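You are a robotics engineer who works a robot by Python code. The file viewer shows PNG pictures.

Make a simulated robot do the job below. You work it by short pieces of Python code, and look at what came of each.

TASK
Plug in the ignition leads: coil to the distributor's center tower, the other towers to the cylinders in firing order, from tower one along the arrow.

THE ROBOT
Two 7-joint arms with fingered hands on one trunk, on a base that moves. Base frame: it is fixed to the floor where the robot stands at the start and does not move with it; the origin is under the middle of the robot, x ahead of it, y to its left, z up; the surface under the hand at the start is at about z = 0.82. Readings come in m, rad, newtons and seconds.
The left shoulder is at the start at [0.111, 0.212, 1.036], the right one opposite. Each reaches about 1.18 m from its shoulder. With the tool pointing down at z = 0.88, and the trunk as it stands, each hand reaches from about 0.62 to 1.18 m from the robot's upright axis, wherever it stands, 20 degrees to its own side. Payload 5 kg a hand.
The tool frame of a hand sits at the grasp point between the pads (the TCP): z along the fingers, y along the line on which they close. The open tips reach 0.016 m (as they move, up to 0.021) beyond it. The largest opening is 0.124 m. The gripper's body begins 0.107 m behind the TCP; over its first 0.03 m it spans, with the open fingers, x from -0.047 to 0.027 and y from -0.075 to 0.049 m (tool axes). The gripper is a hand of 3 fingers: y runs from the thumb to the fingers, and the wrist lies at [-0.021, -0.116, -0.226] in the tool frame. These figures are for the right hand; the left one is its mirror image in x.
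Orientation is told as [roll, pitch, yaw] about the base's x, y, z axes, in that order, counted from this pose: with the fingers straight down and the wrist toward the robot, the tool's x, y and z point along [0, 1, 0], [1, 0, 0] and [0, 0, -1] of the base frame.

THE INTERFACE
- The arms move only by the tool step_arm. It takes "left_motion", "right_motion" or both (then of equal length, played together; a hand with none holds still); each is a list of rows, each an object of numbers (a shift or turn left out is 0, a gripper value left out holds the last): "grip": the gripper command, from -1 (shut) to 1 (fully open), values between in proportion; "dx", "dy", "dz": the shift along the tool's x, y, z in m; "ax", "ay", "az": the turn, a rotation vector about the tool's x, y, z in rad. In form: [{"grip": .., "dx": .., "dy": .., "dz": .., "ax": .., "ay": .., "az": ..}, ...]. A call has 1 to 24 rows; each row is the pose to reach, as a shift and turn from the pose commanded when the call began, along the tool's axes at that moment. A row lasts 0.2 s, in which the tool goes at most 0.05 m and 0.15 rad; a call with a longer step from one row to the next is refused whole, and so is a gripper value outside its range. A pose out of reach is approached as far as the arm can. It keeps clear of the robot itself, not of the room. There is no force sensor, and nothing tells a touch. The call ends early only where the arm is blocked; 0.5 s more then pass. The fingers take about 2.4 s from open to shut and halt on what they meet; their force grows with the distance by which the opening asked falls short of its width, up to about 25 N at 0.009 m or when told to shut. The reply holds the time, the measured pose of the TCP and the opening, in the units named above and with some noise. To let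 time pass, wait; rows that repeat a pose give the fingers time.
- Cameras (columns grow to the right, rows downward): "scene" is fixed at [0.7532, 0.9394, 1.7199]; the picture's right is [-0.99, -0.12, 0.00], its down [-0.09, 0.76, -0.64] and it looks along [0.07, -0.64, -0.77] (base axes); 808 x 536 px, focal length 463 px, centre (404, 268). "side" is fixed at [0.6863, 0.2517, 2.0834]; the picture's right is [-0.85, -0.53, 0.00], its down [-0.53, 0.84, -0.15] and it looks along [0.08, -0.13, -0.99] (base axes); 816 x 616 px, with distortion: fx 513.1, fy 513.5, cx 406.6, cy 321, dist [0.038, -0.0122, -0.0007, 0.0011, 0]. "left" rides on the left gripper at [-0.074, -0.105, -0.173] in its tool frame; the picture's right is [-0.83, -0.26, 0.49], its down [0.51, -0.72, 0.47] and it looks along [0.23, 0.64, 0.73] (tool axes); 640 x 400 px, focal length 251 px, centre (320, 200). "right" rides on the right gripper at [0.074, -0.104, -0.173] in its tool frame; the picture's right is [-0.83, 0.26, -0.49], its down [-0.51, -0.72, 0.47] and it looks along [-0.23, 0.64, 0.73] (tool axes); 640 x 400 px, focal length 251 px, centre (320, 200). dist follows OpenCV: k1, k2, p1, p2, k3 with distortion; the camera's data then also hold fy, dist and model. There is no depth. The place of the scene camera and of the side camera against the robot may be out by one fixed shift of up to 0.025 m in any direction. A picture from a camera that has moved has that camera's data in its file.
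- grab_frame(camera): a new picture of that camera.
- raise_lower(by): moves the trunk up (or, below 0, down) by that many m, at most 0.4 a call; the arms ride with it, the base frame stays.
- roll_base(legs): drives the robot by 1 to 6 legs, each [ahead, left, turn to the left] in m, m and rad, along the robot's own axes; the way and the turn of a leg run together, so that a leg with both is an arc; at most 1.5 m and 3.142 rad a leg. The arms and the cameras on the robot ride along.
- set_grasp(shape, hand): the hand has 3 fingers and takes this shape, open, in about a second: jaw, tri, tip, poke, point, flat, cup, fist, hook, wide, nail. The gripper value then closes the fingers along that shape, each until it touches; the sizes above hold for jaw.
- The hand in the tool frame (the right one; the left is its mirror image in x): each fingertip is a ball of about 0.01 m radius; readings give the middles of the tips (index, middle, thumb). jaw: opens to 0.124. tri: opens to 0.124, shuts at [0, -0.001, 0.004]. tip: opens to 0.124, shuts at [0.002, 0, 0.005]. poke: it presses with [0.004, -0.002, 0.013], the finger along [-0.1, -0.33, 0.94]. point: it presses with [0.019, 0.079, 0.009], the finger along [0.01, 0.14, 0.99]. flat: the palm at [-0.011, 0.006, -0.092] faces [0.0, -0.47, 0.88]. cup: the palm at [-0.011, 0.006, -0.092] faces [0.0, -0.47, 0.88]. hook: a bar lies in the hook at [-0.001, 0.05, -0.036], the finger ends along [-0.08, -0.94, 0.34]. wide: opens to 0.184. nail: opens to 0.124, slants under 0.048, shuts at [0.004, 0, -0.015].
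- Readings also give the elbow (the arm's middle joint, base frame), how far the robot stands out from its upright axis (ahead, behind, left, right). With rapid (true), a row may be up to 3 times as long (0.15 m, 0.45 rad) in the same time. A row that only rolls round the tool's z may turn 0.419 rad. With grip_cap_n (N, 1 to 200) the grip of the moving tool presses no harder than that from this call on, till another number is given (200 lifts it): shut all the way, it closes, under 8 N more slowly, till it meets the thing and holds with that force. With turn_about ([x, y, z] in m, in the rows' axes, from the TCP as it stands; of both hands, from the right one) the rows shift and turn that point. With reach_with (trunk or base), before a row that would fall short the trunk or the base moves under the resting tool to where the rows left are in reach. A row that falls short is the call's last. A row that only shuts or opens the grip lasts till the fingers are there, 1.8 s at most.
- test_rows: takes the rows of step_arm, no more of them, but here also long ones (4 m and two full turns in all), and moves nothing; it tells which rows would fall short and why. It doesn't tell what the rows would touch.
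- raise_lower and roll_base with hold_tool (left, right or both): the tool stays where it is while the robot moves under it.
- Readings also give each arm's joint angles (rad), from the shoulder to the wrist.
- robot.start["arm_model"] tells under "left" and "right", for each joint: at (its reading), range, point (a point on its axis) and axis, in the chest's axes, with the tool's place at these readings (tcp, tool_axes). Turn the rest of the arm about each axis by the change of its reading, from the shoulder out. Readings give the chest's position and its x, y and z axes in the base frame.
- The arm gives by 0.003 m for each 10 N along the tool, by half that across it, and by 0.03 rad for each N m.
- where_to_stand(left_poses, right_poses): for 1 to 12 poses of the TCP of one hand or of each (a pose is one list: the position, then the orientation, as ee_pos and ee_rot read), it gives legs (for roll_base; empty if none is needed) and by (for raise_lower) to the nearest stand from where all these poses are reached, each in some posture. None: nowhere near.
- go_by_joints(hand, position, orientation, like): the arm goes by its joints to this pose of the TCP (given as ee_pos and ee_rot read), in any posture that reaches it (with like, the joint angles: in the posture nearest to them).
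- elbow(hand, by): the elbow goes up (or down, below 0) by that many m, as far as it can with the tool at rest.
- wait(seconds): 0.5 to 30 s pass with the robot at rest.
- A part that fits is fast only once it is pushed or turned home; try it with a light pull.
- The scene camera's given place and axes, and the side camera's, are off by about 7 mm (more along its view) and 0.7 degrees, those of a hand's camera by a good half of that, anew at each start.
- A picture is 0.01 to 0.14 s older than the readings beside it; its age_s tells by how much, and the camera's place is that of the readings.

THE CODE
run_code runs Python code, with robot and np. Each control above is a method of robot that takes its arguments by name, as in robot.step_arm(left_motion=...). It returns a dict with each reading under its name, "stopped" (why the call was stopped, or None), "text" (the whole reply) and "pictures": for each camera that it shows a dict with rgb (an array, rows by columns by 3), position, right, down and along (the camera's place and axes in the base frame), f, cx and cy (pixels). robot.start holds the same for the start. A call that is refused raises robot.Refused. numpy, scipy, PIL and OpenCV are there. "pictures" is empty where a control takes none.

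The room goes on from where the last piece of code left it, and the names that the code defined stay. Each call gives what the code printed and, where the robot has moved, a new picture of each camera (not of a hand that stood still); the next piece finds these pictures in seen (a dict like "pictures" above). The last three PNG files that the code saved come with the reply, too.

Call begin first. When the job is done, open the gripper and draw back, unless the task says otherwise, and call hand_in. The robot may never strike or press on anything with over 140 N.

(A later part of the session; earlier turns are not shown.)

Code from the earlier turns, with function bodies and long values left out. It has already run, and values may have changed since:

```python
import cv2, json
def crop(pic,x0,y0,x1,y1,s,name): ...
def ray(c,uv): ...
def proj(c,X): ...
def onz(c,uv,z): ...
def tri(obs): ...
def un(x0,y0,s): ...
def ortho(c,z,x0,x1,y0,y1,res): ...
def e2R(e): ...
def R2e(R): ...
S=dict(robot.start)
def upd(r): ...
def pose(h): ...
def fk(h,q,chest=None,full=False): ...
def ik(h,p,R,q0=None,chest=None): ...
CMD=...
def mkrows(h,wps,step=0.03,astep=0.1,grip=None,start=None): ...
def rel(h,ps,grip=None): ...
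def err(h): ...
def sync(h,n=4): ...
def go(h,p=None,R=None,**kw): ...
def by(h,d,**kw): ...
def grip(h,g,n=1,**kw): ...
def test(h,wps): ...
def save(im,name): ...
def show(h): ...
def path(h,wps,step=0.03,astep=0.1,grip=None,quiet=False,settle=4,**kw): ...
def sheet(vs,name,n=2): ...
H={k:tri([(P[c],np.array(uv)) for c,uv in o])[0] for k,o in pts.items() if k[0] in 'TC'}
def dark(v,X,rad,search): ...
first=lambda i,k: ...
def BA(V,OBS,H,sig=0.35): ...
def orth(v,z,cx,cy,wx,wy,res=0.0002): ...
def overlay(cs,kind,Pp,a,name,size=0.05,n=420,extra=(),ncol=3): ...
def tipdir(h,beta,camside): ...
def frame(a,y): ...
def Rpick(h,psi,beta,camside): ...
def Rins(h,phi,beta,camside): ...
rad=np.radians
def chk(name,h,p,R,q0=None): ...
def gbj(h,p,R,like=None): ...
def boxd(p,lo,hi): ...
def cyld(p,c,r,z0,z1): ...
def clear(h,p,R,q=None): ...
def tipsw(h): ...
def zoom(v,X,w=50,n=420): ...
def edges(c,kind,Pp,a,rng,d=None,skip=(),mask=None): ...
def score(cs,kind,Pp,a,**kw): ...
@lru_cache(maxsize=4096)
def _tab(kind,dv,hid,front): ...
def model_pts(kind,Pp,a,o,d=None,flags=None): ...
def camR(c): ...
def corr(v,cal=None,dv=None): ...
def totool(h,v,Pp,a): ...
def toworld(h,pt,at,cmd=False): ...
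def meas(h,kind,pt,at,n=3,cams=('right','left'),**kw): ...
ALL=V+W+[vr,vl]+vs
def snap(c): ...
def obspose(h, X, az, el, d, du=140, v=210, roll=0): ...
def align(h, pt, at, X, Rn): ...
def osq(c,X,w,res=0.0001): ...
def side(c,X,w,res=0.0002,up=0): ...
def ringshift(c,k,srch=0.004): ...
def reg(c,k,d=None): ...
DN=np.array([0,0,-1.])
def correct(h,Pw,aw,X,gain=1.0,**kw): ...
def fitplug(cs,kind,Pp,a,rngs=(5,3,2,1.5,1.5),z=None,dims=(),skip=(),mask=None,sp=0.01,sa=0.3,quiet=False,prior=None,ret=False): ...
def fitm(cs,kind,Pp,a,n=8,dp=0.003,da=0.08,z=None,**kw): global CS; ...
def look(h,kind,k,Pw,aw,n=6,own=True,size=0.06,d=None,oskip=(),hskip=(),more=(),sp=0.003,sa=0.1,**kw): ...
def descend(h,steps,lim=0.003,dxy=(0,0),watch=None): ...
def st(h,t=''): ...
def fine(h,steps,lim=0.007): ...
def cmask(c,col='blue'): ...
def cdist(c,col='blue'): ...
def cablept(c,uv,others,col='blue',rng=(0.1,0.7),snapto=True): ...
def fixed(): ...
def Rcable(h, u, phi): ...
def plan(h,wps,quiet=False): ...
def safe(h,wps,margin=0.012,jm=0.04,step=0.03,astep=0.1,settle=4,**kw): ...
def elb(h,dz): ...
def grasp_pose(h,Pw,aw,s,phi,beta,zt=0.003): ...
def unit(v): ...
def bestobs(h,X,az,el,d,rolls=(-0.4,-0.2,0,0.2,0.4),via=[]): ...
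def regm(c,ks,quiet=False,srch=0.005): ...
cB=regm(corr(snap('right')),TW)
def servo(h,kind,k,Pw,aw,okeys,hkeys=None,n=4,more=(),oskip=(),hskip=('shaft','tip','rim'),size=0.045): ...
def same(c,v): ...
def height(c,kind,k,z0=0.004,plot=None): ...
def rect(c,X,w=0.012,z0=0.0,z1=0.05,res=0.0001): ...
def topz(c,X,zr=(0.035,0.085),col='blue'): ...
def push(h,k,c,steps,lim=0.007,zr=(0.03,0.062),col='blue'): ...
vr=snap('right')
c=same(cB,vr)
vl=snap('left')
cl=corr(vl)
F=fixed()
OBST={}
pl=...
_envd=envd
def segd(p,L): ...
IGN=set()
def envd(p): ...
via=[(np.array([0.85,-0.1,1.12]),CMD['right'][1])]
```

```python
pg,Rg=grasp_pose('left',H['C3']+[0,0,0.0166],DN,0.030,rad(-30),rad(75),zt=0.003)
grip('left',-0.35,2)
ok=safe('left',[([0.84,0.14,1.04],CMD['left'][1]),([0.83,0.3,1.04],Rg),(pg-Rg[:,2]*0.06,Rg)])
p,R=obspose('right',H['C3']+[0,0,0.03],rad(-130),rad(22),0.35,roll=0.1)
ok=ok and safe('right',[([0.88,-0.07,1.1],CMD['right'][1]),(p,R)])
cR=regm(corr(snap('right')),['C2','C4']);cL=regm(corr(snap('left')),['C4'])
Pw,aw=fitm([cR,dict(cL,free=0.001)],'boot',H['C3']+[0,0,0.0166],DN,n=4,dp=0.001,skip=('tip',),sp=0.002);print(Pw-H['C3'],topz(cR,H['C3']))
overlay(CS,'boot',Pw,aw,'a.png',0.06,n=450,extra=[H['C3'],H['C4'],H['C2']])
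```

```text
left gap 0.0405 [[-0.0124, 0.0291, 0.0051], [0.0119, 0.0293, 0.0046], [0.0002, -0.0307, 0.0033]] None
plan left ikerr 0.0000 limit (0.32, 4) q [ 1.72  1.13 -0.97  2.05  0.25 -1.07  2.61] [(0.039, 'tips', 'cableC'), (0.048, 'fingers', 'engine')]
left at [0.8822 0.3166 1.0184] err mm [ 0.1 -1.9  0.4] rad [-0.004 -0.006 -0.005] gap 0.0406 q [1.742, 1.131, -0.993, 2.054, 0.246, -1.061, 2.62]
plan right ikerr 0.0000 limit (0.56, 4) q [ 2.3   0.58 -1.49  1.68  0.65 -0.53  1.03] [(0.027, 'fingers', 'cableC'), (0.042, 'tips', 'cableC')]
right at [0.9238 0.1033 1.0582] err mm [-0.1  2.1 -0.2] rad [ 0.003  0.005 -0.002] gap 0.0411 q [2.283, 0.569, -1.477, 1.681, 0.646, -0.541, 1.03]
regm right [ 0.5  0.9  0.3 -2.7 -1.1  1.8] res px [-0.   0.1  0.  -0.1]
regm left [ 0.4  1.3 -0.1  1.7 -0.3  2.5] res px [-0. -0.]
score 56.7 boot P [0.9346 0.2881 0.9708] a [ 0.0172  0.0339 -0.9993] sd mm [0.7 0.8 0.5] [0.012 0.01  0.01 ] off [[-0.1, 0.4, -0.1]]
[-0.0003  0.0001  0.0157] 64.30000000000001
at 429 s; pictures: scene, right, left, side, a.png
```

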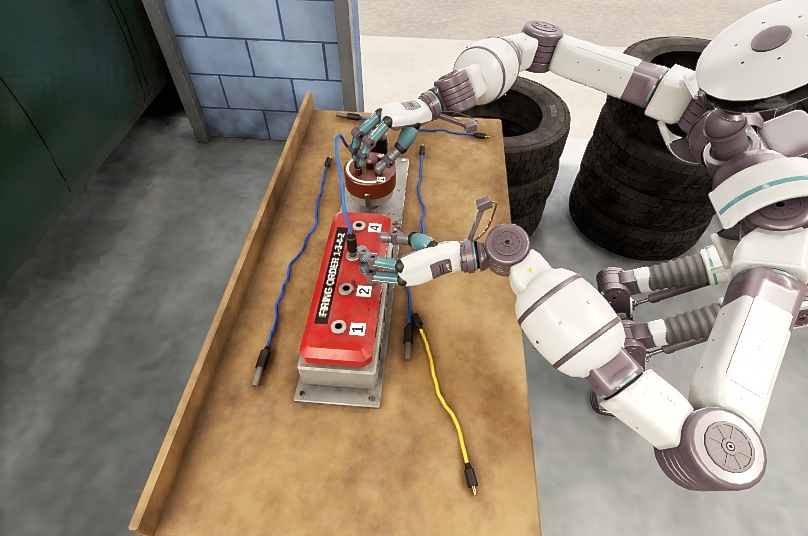

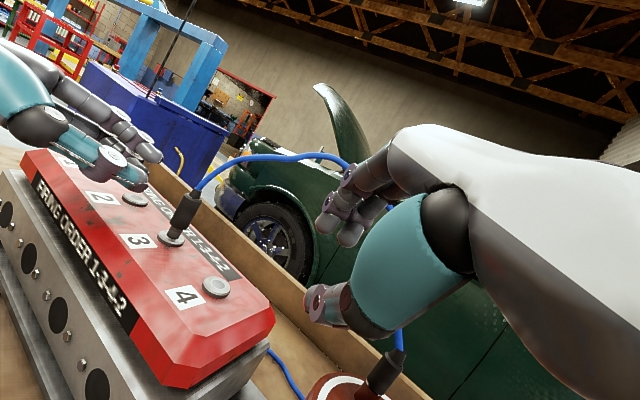

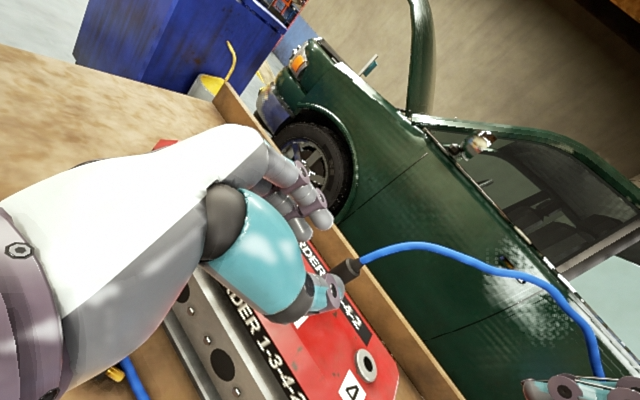

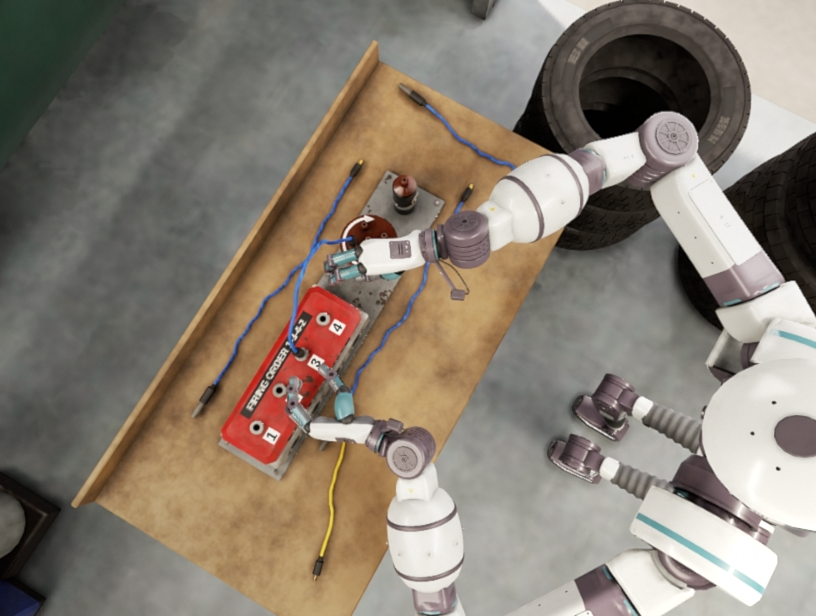

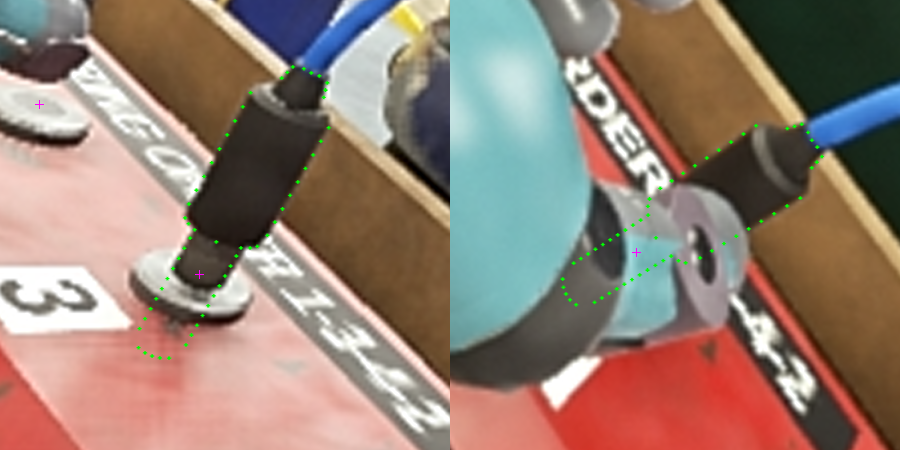

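```python
IGN={'C'}
safe('left',[(pg+[0,0.001,-0.001],Rg)],step=0.012,margin=0.005)
grip('left',-1,3,grip_cap_n=8);grip('left',-1,2,grip_cap_n=25)
push('left','C3',cR,[0]+[0.0015]*16,lim=0.0095,zr=(0.04,0.075))
```

```text
plan left ikerr 0.0000 limit (0.39, 7) q [ 1.76  1.   -1.03  1.93  0.19 -1.06  2.6 ] [(0.031, 'knuckle', 'engine'), (0.032, 'fingers', 'engine')]
left at [0.9333 0.2906 1.0017] err mm [1.  0.1 0.2] rad [-0.005 -0.008 -0.004] gap 0.0406 q [1.733, 1.0, -0.997, 1.929, 0.187, -1.049, 2.592]
left gap 0.0172 [[-0.011, 0.0164, 0.0049], [0.0119, 0.0168, 0.0054], [-0.0005, -0.02, 0.0029]] None
left gap 0.0157 [[-0.0124, 0.0153, 0.0043], [0.0116, 0.0164, 0.0044], [-0.0005, -0.0192, 0.0032]] None
cmd 1.0015 z 1.0018 [ 1.  -0.1  0.3] [-0.003 -0.005 -0.005] top 64.4 gap 0.0153
cmd 1.0000 z 1.0017 [0.9 0.  1.7] [-0.002 -0.007 -0.005] top 63.9 gap 0.0153
cmd 0.9985 z 1.0014 [0.8 0.2 2.9] [ 0.001 -0.004 -0.004] top 63.9 gap 0.0153
cmd 0.9970 z 1.0007 [-0.8 -2.   3.7] [ 0.001 -0.005 -0.004] top 63.8 gap 0.0153
cmd 0.9955 z 1.0004 [-0.8 -1.6  4.9] [-0.001 -0.006 -0.005] top 63.7 gap 0.0153
cmd 0.9940 z 0.9999 [-1.4  1.3  5.9] [ 0.    -0.007 -0.005] top 63.4 gap 0.0152
cmd 0.9925 z 0.9996 [-1.7  1.3  7.1] [-0.001 -0.009 -0.005] top 63.4 gap 0.0147
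cmd 0.9910 z 0.9995 [-1.7  1.3  8.5] [-0.001 -0.009 -0.003] top 63.2 gap 0.0152
cmd 0.9895 z 0.9999 [-0.4  0.3 10.4] [-0.002 -0.014 -0.004] top 63.0 gap 0.015
at 442 s; pictures: scene, left, side
```

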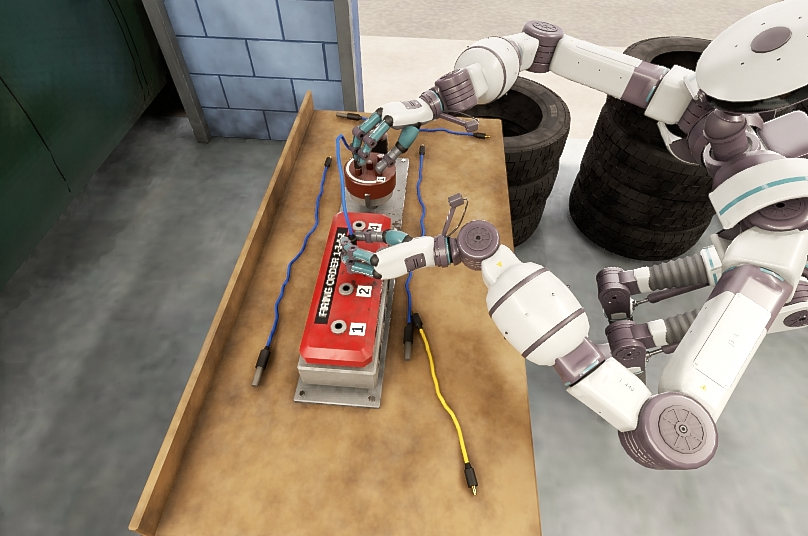

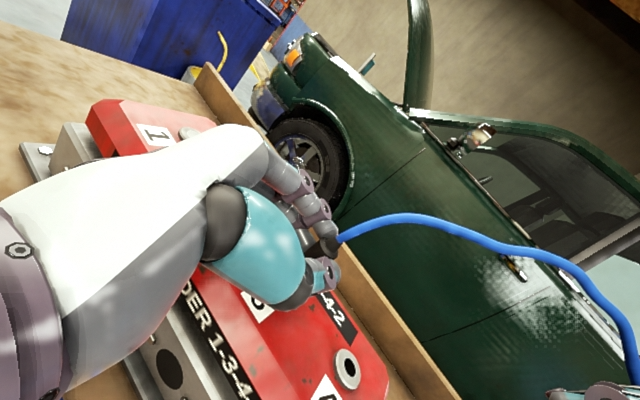

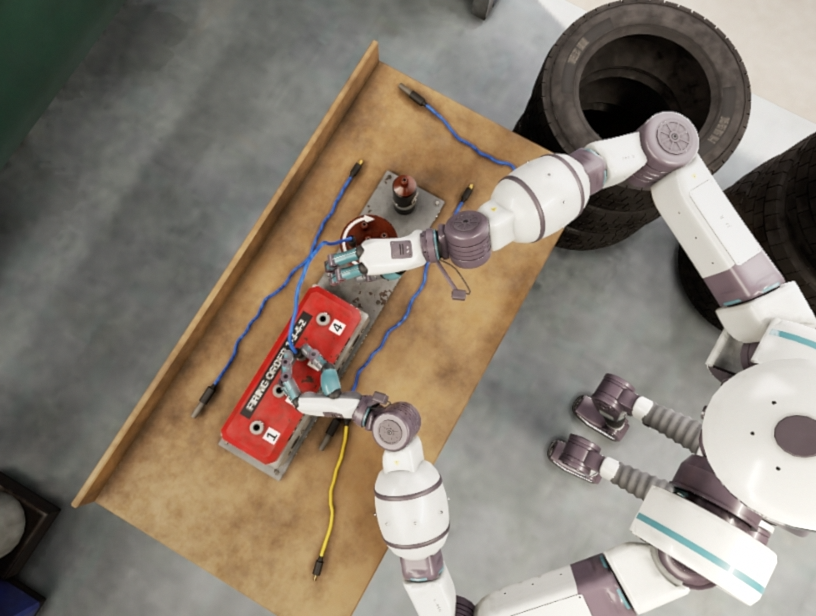

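```python
push('left','C3',cR,[-0.004,-0.004,-0.0035,-0.0015,-0.0015,-0.001,0.0032],lim=1,zr=(0.04,0.075))
grip('left',-0.4,3)
safe('left',[(CMD['left'][0]-Rg[:,2]*0.08,Rg)],step=0.015,margin=0.005)
print(topz(same(cR,snap('right')),H['C3']))
IGN=set()
safe('right',[([0.86,-0.05,1.1],CMD['right'][1]),([0.78,-0.25,1.08],e2R([0,-0.2,0.2]))])
safe('left',[([0.76,0.4,1.06],e2R([0,-0.3,0]))])
F=fixed()
def topview(c,name,x0=0.5,x1=1.25,y0=-0.55,y1=0.8,z=0.828,res=0.001):
    im=ortho(c,z,x0,x1,y0,y1,res).copy()
    for x in np.arange(np.ceil(x0*10)/10,x1,0.1):
        r=int((x1-x)/res);cv2.line(im,(0,r),(im.shape[1],r),(255,255,255),1);cv2.putText(im,f'{x:.1f}',(0,r),0,0.5,(255,255,0),1)
    for y in np.arange(np.ceil(y0*10)/10,y1,0.1):
        r=int((y1-y)/res);cv2.line(im,(r,0),(r,im.shape[0]),(255,255,255),1);cv2.putText(im,f'{y:.1f}',(r,15),0,0.5,(255,255,0),1)
    save(im,name)
topview(F[1],'a.png')
```

```text
cmd 0.9935 z 1.0003 [0.1 0.2 6.8] [ 0.    -0.007 -0.006] top 62.8 gap 0.0147
cmd 0.9975 z 1.0004 [ 0.5 -0.5  2.9] [-0.002 -0.003 -0.006] top 63.4 gap 0.0146
cmd 1.0010 z 1.0014 [0.6 0.2 0.4] [-0.003  0.002 -0.003] top 64.0 gap 0.0147
cmd 1.0025 z 1.0009 [-0.2 -0.4 -1.6] [-0.005  0.003 -0.003] top 64.7 gap 0.0147
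cmd 1.0040 z 1.0042 [0.2 1.4 0.2] [-0.005  0.003 -0.003] top 66.7 gap 0.0147
cmd 1.0050 z 1.0052 [0.4 0.8 0.2] [-0.003  0.002 -0.003] top 67.7 gap 0.0147
cmd 1.0018 z 1.0048 [-0.   0.6  3. ] [-0.003 -0.002 -0.005] top 67.3 gap 0.0147
left gap 0.0371 [[-0.0116, 0.0285, 0.0055], [0.0118, 0.0286, 0.0045], [0.0004, -0.0309, 0.0042]] None
plan left ikerr 0.0000 limit (0.38, 7) q [ 1.72  1.17 -0.97  2.09  0.26 -1.06  2.62] [(0.039, 'fingers', 'engine'), (0.039, 'knuckle', 'engine')]
left at [0.8665 0.3291 1.0228] err mm [ 1.1 -0.   0.3] rad [-0.004  0.    -0.003] gap 0.0373 q [1.717, 1.175, -0.967, 2.087, 0.267, -1.054, 2.618]
67.0
plan right ikerr 0.0000 limit (0.29, 1) q [ 2.68  1.08 -1.64  1.95  1.33 -1.15  0.76] [(0.039, 'fingers', 'cableC'), (0.046, 'tips', 'cableC')]
right at [ 0.7786 -0.2487  1.0788] err mm [-1.4  1.3 -1.2] rad [-0.003  0.003  0.005] gap 0.0411 q [2.656, 1.08, -1.604, 1.953, 1.339, -1.166, 0.75]
plan left ikerr 0.0000 limit (0.42, 4) q [ 2.15  1.31 -1.06  2.02  1.14 -1.24  0.71] [(0.056, 'tips', 'engine'), (0.061, 'fingers', 'engine')]
left at [0.7607 0.4008 1.0589] err mm [ 0.7  0.8 -1.1] rad [-0.001 -0.006 -0.004] gap 0.0373 q [2.11, 1.312, -1.03, 2.019, 1.126, -1.23, 0.71]
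at 463 s; pictures: scene, right, left, side, a.png
```

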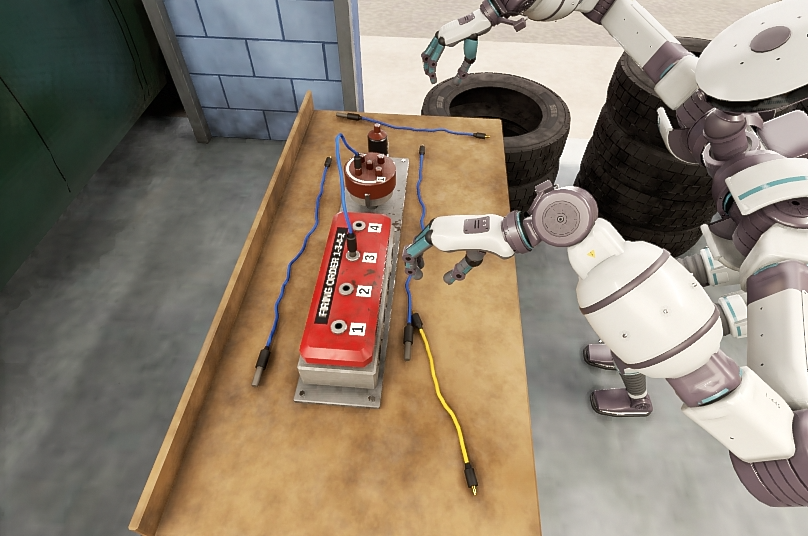

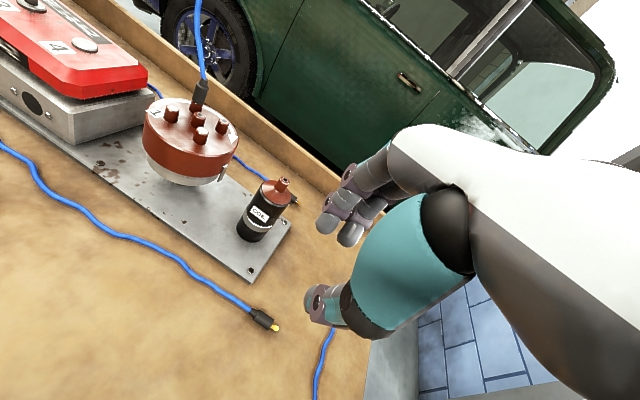

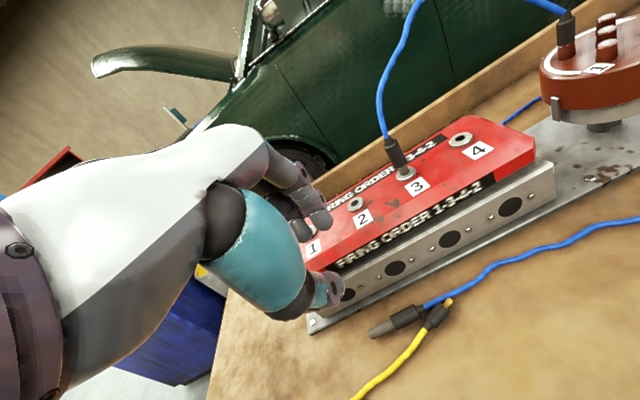

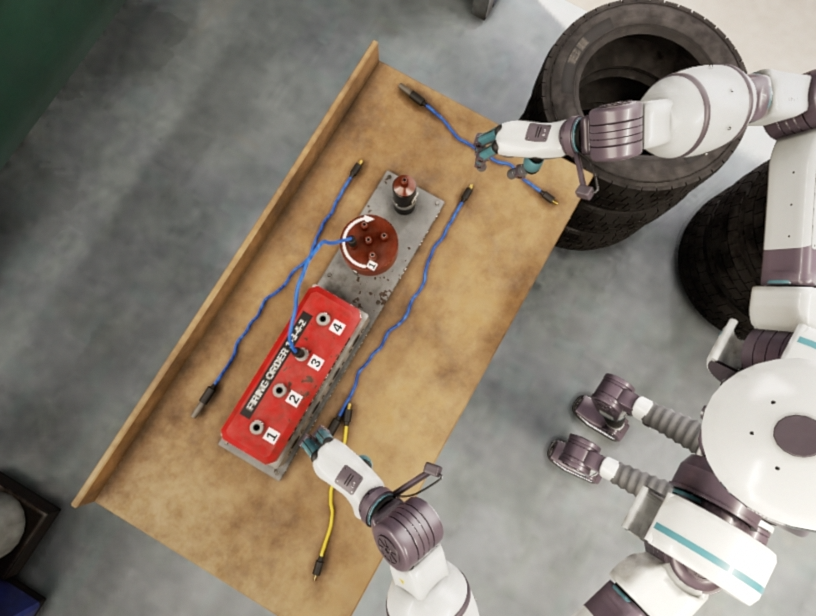

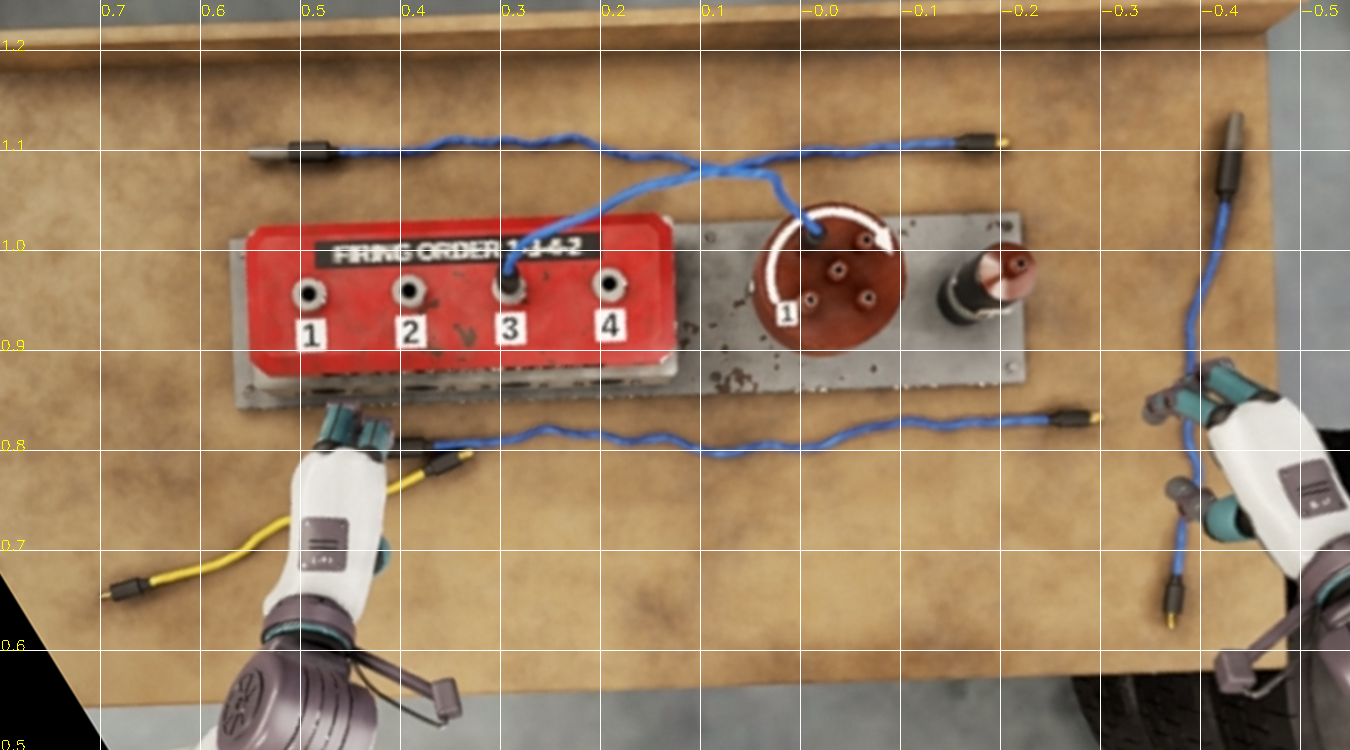

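```python
pg,Rg=grasp_pose('left',H['C3']+[0,0,0.019],DN,0.027,rad(-30),rad(78),zt=0.003)
ok=safe('left',[(pg-Rg[:,2]*0.08,Rg)])
p,R=obspose('right',H['C3']+[0,0,0.03],rad(-130),rad(22),0.35,roll=0.1)
ok=ok and safe('right',[([0.86,-0.07,1.1],R),(p,R)])
cR=regm(corr(snap('right')),['C2','C4']);print(topz(cR,H['C3']))
IGN={'C'}
if ok and safe('left',[(pg+[0,0.0005,0],Rg)],step=0.012,margin=0.005):
    grip('left',-1,3,grip_cap_n=8);grip('left',-1,2,grip_cap_n=25)
    push('left','C3',cR,[0]+[0.001]*16,lim=0.0095,zr=(0.04,0.075))
```

```text
plan left ikerr 0.0000 limit (0.35, 7) q [ 1.61  1.15 -0.88  2.09  0.19 -1.04  2.65] [(0.047, 'fingers', 'engine'), (0.049, 'tips', 'engine')]
left at [0.864  0.3266 1.0171] err mm [-0.5 -2.  -1.2] rad [-0.004  0.001 -0.006] gap 0.0373 q [1.682, 1.18, -0.967, 2.094, 0.188, -1.025, 2.698]
plan right ikerr 0.0000 limit (0.41, 1) q [ 2.25  0.57 -1.43  1.68  0.66 -0.55  0.98] [(0.027, 'fingers', 'cableC'), (0.044, 'tips', 'cableC')]
right at [0.9261 0.1026 1.0591] err mm [2.2 1.4 0.7] rad [-0.001 -0.    -0.003] gap 0.0411 q [2.246, 0.564, -1.429, 1.677, 0.656, -0.56, 0.979]
regm right [ -0.5   1.7  -1.8  13.5   3.3 -10. ] res px [ 0.3 -0.1 -0.3  0.1]
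68.70000000000002
plan left ikerr 0.0000 limit (0.35, 7) q [ 1.72  1.   -1.    1.93  0.13 -1.03  2.66] [(0.027, 'knuckle', 'engine'), (0.03, 'fingers', 'engine')]
left at [0.9333 0.2904 1.0013] err mm [ 1.   0.4 -0.4] rad [-0.004  0.001 -0.006] gap 0.0373 q [1.728, 1.007, -1.011, 1.93, 0.138, -1.019, 2.662]
left gap 0.0169 [[-0.0115, 0.0159, 0.0049], [0.0129, 0.0179, 0.0046], [0.0002, -0.0214, 0.0039]] None
left gap 0.0152 [[-0.0118, 0.0145, 0.0053], [0.0136, 0.0166, 0.0041], [0.0001, -0.0201, 0.0039]] None
cmd 1.0017 z 1.0014 [ 0.9  0.5 -0.3] [-0.002  0.    -0.006] top 68.0 gap 0.0148
cmd 1.0007 z 1.0022 [ 0.5 -0.6  1.5] [-0.004 -0.002 -0.006] top 67.7 gap 0.0148
cmd 0.9997 z 1.0022 [ 0.5 -0.6  2.5] [-0.004 -0.002 -0.006] top 67.7 gap 0.0148
cmd 0.9987 z 1.0012 [ 1.1 -0.1  2.5] [-0.004 -0.002 -0.006] top 67.3 gap 0.0147
cmd 0.9977 z 1.0007 [1.4 0.1 3. ] [-0.005 -0.003 -0.006] top 67.1 gap 0.0148
cmd 0.9967 z 1.0011 [1.6 0.7 4.4] [-0.004 -0.005 -0.005] top 66.5 gap 0.0148
cmd 0.9957 z 0.9998 [ 0.1 -0.1  4.1] [-0.005 -0.006 -0.008] top 66.2 gap 0.014
cmd 0.9947 z 0.9994 [0.  0.2 4.7] [-0.005 -0.004 -0.005] top 66.1 gap 0.0141
cmd 0.9937 z 0.9999 [-0.1 -0.3  6.2] [-0.005 -0.005 -0.005] top 65.7 gap 0.0141
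cmd 0.9927 z 0.9997 [-0.1 -0.7  7. ] [-0.005 -0.005 -0.005] top 65.2 gap 0.0142
cmd 0.9917 z 0.9991 [-0.3  0.8  7.4] [-0.005 -0.005 -0.005] top 65.1 gap 0.0141
cmd 0.9907 z 0.9988 [-0.4  1.2  8.1] [-0.007 -0.007 -0.004] top 64.9 gap 0.0141
cmd 0.9897 z 0.9987 [-0.4  0.8  9. ] [-0.007 -0.007 -0.004] top 64.6 gap 0.0141
cmd 0.9887 z 0.9974 [0.2 0.1 8.7] [-0.007 -0.01  -0.005] top 64.5 gap 0.0141
cmd 0.9877 z 0.9965 [-0.4  1.8  8.8] [-0.005 -0.011 -0.004] top 64.4 gap 0.0136
cmd 0.9867 z 0.9962 [-0.5  1.9  9.5] [-0.004 -0.013 -0.004] top 64.0 gap 0.0136
cmd 0.9857 z 0.9927 [-1.1  0.7  7. ] [-0.005 -0.011 -0.002] top 61.7 gap 0.0137
at 492 s; pictures: scene, right, left, side
```

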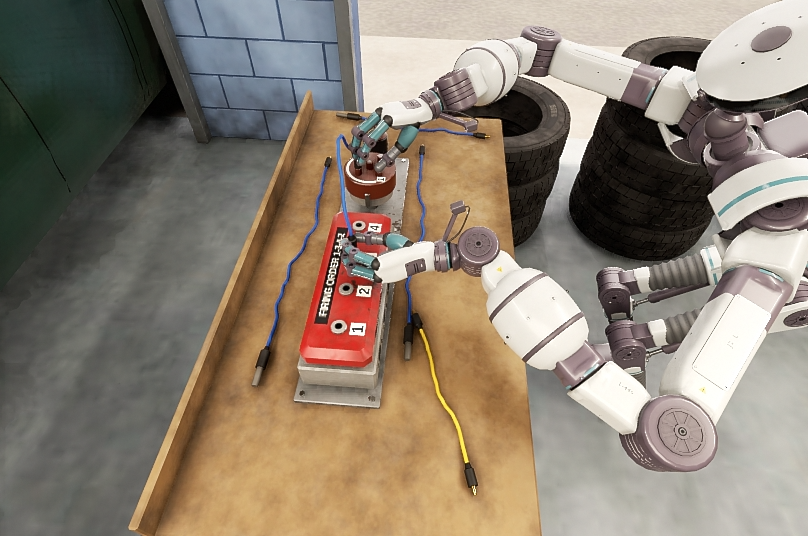

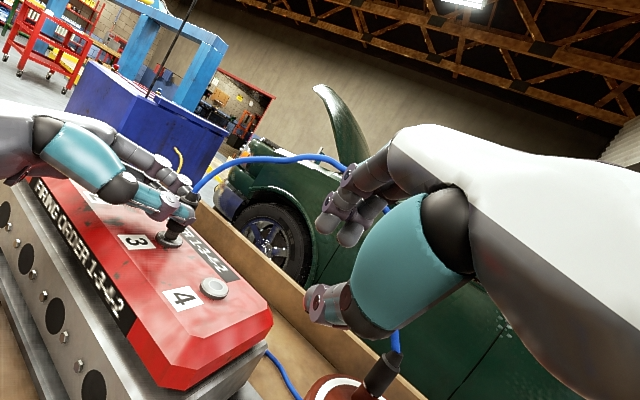

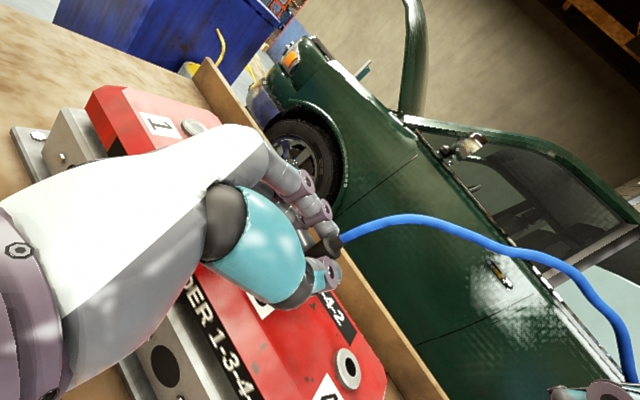

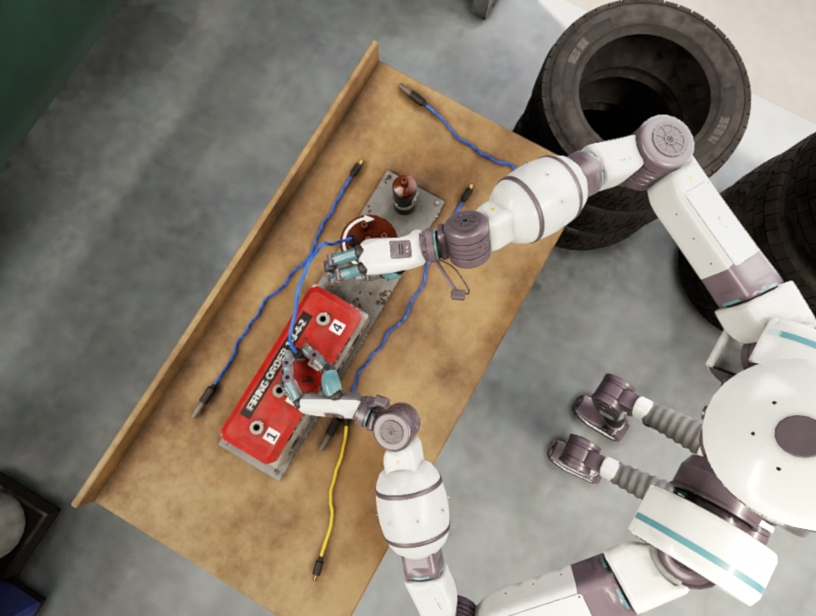

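```python
push('left','C3',cR,[0.001]*14,lim=0.0115,zr=(0.04,0.075))
vr=snap('right');save(np.hstack([side(same(cR,vr),H['C3'],0.04,0.00016,0.025),zoom(snap('left'),H['C3']+[0,0,0.04],50,500)]),'a.png')
```

```text
cmd 0.9847 z 0.9925 [-1.2  0.8  7.8] [-0.003 -0.017 -0.002] top 61.6 gap 0.0137
cmd 0.9837 z 0.9901 [-0.7 -0.4  6.4] [-0.004 -0.011 -0.002] top 58.5 gap 0.0137
cmd 0.9827 z 0.9885 [0.5 0.5 5.8] [-0.004 -0.011 -0.002] top 56.6 gap 0.0137
cmd 0.9817 z 0.9881 [-1.1  1.2  6.4] [-0.004 -0.011 -0.002] top 55.5 gap 0.0137
cmd 0.9807 z 0.9871 [0.6 1.3 6.4] [-0.006 -0.01  -0.002] top 54.0 gap 0.0137
cmd 0.9797 z 0.9863 [-1.3  0.5  6.6] [-0.002 -0.011 -0.002] top 52.8 gap 0.014
cmd 0.9787 z 0.9833 [-0.2  1.1  4.6] [-0.004 -0.01  -0.002] top 51.0 gap 0.014
cmd 0.9777 z 0.9838 [-0.8  1.7  6.1] [-0.005 -0.011 -0.001] top 51.1 gap 0.0138
cmd 0.9767 z 0.9836 [-0.8  1.6  6.9] [-0.003 -0.012 -0.001] top 50.8 gap 0.0138
cmd 0.9757 z 0.9834 [-0.9  1.6  7.7] [-0.004 -0.013 -0.001] top 50.6 gap 0.0138
cmd 0.9747 z 0.9826 [-1.5  0.8  7.9] [-0.    -0.014 -0.001] top 49.4 gap 0.0138
cmd 0.9737 z 0.9822 [-1.5  0.6  8.5] [-0.003 -0.014 -0.001] top 48.8 gap 0.0138
cmd 0.9727 z 0.9798 [-0.8  0.9  7.1] [-0.001 -0.014  0.001] top 48.5 gap 0.0138
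cmd 0.9717 z 0.9796 [-1.   0.9  7.9] [-0.003 -0.017 -0.002] top 48.6 gap 0.0138
at 505 s; pictures: scene, left, side, a.png
```

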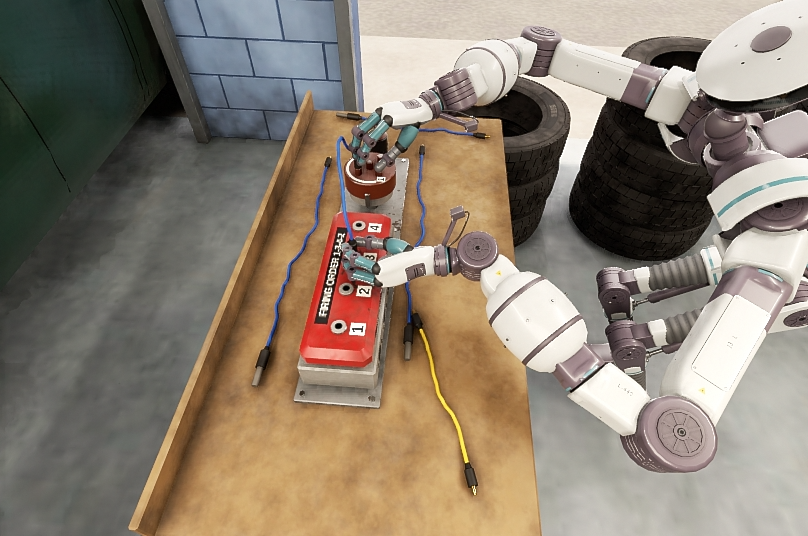

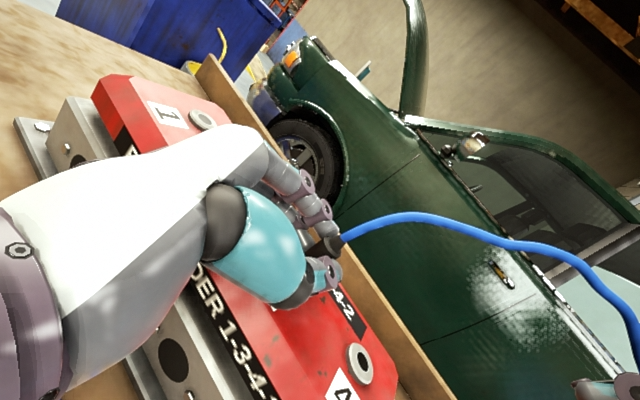

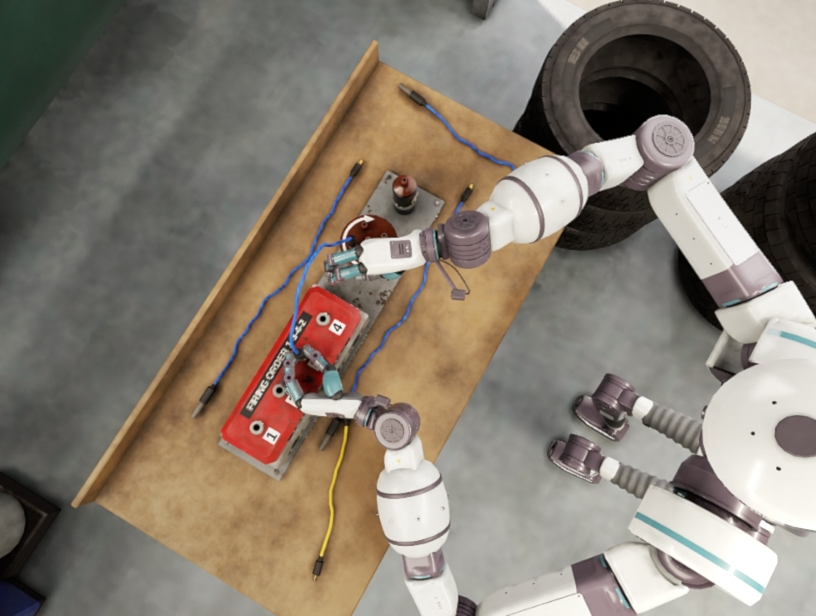

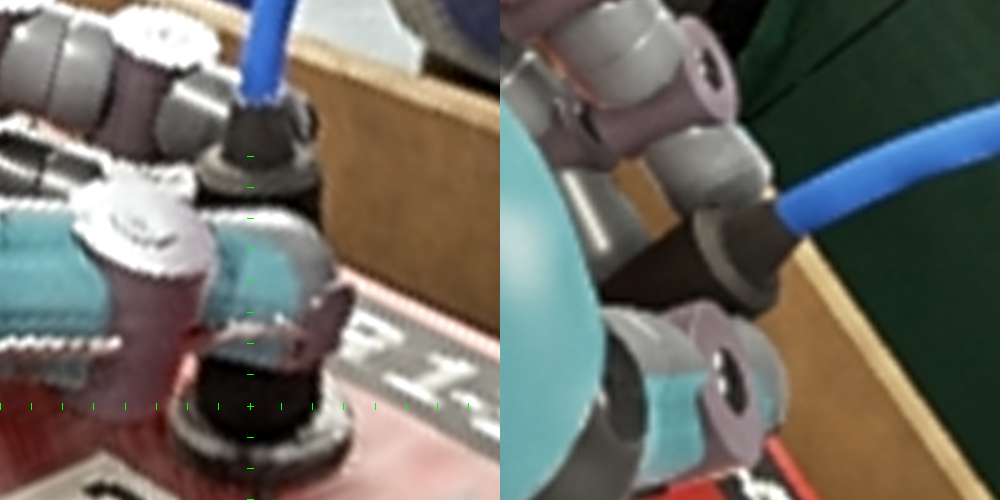

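```python
push('left','C3',cR,[0.001,0.001,0.001,-0.004,-0.004,-0.003,-0.001,-0.001],lim=1,zr=(0.04,0.075))
```

```text
cmd 0.9707 z 0.9794 [-0.9  1.   8.7] [-0.003 -0.017 -0.002] top 62.7 gap 0.0138
cmd 0.9697 z 0.9794 [-0.9  1.   9.7] [-0.003 -0.017 -0.002] top 62.7 gap 0.0138
cmd 0.9687 z 0.9791 [-0.3  1.2 10.4] [-0.003 -0.017 -0.002] top 62.5 gap 0.0137
cmd 0.9727 z 0.9794 [-0.1  1.3  6.7] [-0.004 -0.016 -0.002] top 48.2 gap 0.0137
cmd 0.9767 z 0.9809 [-0.9  1.   4.2] [-0.002 -0.011 -0.001] top 48.6 gap 0.0138
cmd 0.9797 z 0.9813 [-0.7  1.   1.6] [-0.001 -0.007 -0.001] top 62.5 gap 0.0138
cmd 0.9807 z 0.9814 [-0.6  1.   0.7] [-0.002 -0.006 -0.001] top 49.1 gap 0.0138
cmd 0.9817 z 0.9814 [-1.   0.8 -0.3] [-0.003 -0.004 -0.001] top 49.4 gap 0.0137
at 512 s; pictures: scene, side
```

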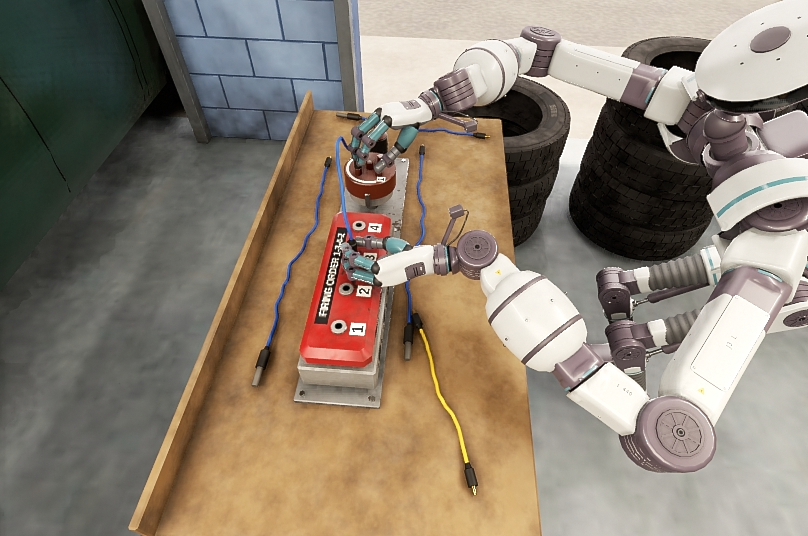

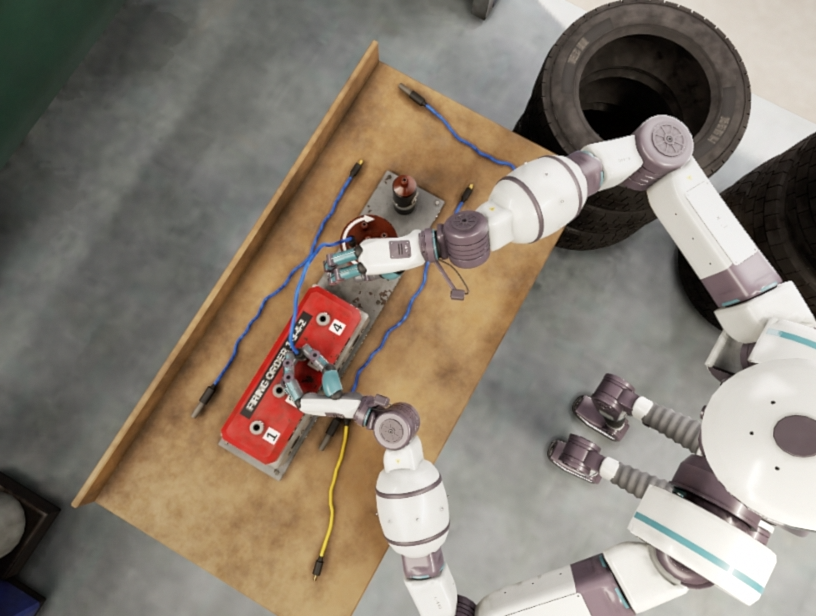

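```python
def topz(c,X,zr=(0.035,0.085),col='blue'):
    im=rect(c,X,0.003,zr[0],zr[1]).astype(float)
    s=im[...,2]-im[...,0] if col=='blue' else im[...,1]-im[...,2]
    s=s.mean(1);top=np.percentile(s,85);thr=max(0.5*top,15)
    m=s>thr;sc=np.cumsum(np.where(m,1,-1));j=int(sc.argmax())
    return (zr[1]-j*0.0001)*1000
push('left','C3',cR,[-0.001]*4,lim=1,zr=(0.035,0.062))
```

```text
cmd 0.9827 z 0.9816 [-0.5  0.4 -1.1] [-0.003 -0.003 -0.001] top 49.4 gap 0.0137
cmd 0.9837 z 0.9818 [-0.5  0.4 -1.9] [-0.001 -0.    -0.001] top 50.1 gap 0.0137
cmd 0.9847 z 0.9819 [ 0.8  0.2 -2.8] [-0.003 -0.    -0.001] top 50.1 gap 0.0137
cmd 0.9857 z 0.9820 [ 0.9  0.2 -3.7] [-0.002  0.001 -0.001] top 50.1 gap 0.0137
at 516 s; pictures: scene, side
```

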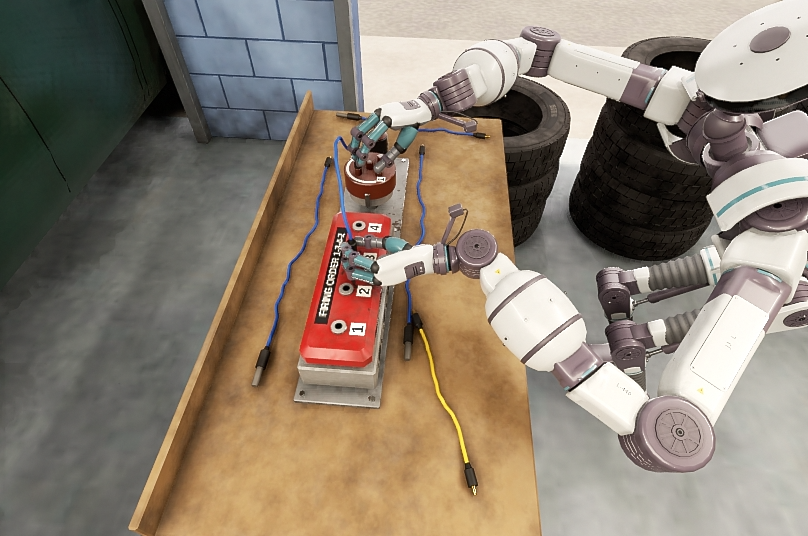

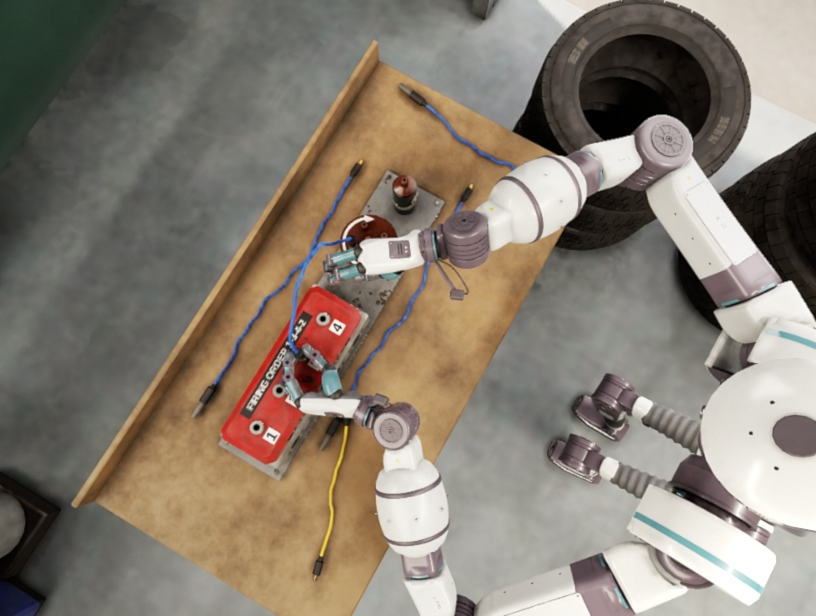

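```python
push('left','C3',cR,[0.004,0.004,0.003,-0.006],lim=1,zr=(0.035,0.062))
grip('left',-0.4,3)
safe('left',[(CMD['left'][0]-Rg[:,2]*0.08+[0,0,0.005],Rg)],step=0.015,margin=0.0)
vr=snap('right');print(topz(same(cR,vr),H['C3'],(0.035,0.062)));save(side(same(cR,vr),H['C3'],0.04,0.0002,0.025),'a.png')
IGN=set()
safe('right',[([0.86,-0.05,1.1],CMD['right'][1]),([0.85,-0.3,1.05],e2R([0,-0.2,0.3]))])
safe('left',[([0.72,0.45,1.06],e2R([0,-0.3,0]))])
for cs_ in(0,1):
    plan('right',[(np.array([1.0,-0.4,0.95]),e2R([0,0,0])),(np.array([1.075,-0.428,0.835]),Rpick('right',rad(-6),rad(90),cs_))])
    plan('right',[(np.array([0.75,-0.38,0.95]),e2R([0,0,0])),(np.array([0.66,-0.372,0.835]),Rpick('right',rad(175),rad(90),cs_))])
```

```text
cmd 0.9817 z 0.9813 [ 0.1  0.8 -0.4] [ 0.001 -0.005 -0.003] top 50.1 gap 0.0137
cmd 0.9777 z 0.9806 [-1.2  0.8  2.9] [ 0.    -0.011 -0.003] top 49.7 gap 0.0137
cmd 0.9747 z 0.9801 [-1.3  0.8  5.4] [ 0.001 -0.016 -0.001] top 49.4 gap 0.0137
cmd 0.9807 z 0.9807 [-1.2  0.9 -0. ] [ 0.001 -0.005 -0.004] top 49.6 gap 0.0137
left gap 0.0386 [[-0.0115, 0.0282, 0.0046], [0.0114, 0.0275, 0.0046], [-0.0002, -0.0303, 0.0028]] None
plan left ikerr 0.0000 limit (0.28, 7) q [ 1.67  1.18 -0.99  2.09  0.15 -1.02  2.73] [(0.014, 'knuckle', 'engine'), (0.016, 'fingers', 'engine')]
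left at [0.8655 0.3311 1.0014] err mm [ 1.   2.  -0.9] rad [-0.005 -0.005 -0.004] gap 0.0386 q [1.653, 1.182, -0.974, 2.087, 0.147, -1.007, 2.728]
49.6
plan right ikerr 0.0000 limit (0.41, 1) q [ 2.56  1.07 -1.61  1.74  1.43 -1.01  0.45] [(0.039, 'fingers', 'cableC'), (0.046, 'tips', 'cableC')]
right at [ 0.8527 -0.2977  1.049 ] err mm [ 2.7  2.3 -1. ] rad [ 0.001 -0.001  0.001] gap 0.0411 q [2.494, 1.063, -1.529, 1.737, 1.407, -1.042, 0.452]
plan left ikerr 0.0000 limit (0.4, 4) q [ 2.08  1.45 -0.99  2.05  1.22 -1.18  0.63] [(0.038, 'tips', 'engine'), (0.041, 'fingers', 'engine')]
left at [0.7197 0.452  1.0581] err mm [-0.3  2.  -1.9] rad [ 0.001 -0.002  0.003] gap 0.0386 q [2.032, 1.45, -0.942, 2.049, 1.215, -1.182, 0.63]
plan right ikerr 0.0838 limit (0.12, 4) q [ 2.21  0.4  -1.32  0.16  1.96 -1.5  -1.71] [(-0.001, 'tips', 'table'), (0.024, 'fingers', 'table')]
plan right ikerr 0.0000 limit (0.0, 6) q [ 2.46  1.02 -1.86  2.03  1.32 -2.01  2.6 ] [(-0.001, 'tips', 'table'), (0.024, 'fingers', 'table')]
plan right ikerr 0.0326 limit (0.12, 4) q [ 2.24  0.18 -1.79  0.16  1.13 -1.54  1.66] [(-0.001, 'tips', 'table'), (0.024, 'fingers', 'table')]
plan right ikerr 0.0000 limit (0.48, 1) q [ 2.24  1.31 -1.59  1.79  2.14 -1.24 -1.09] [(-0.001, 'tips', 'table'), (0.024, 'fingers', 'table')]
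at 532 s; pictures: scene, right, left, side, a.png
```

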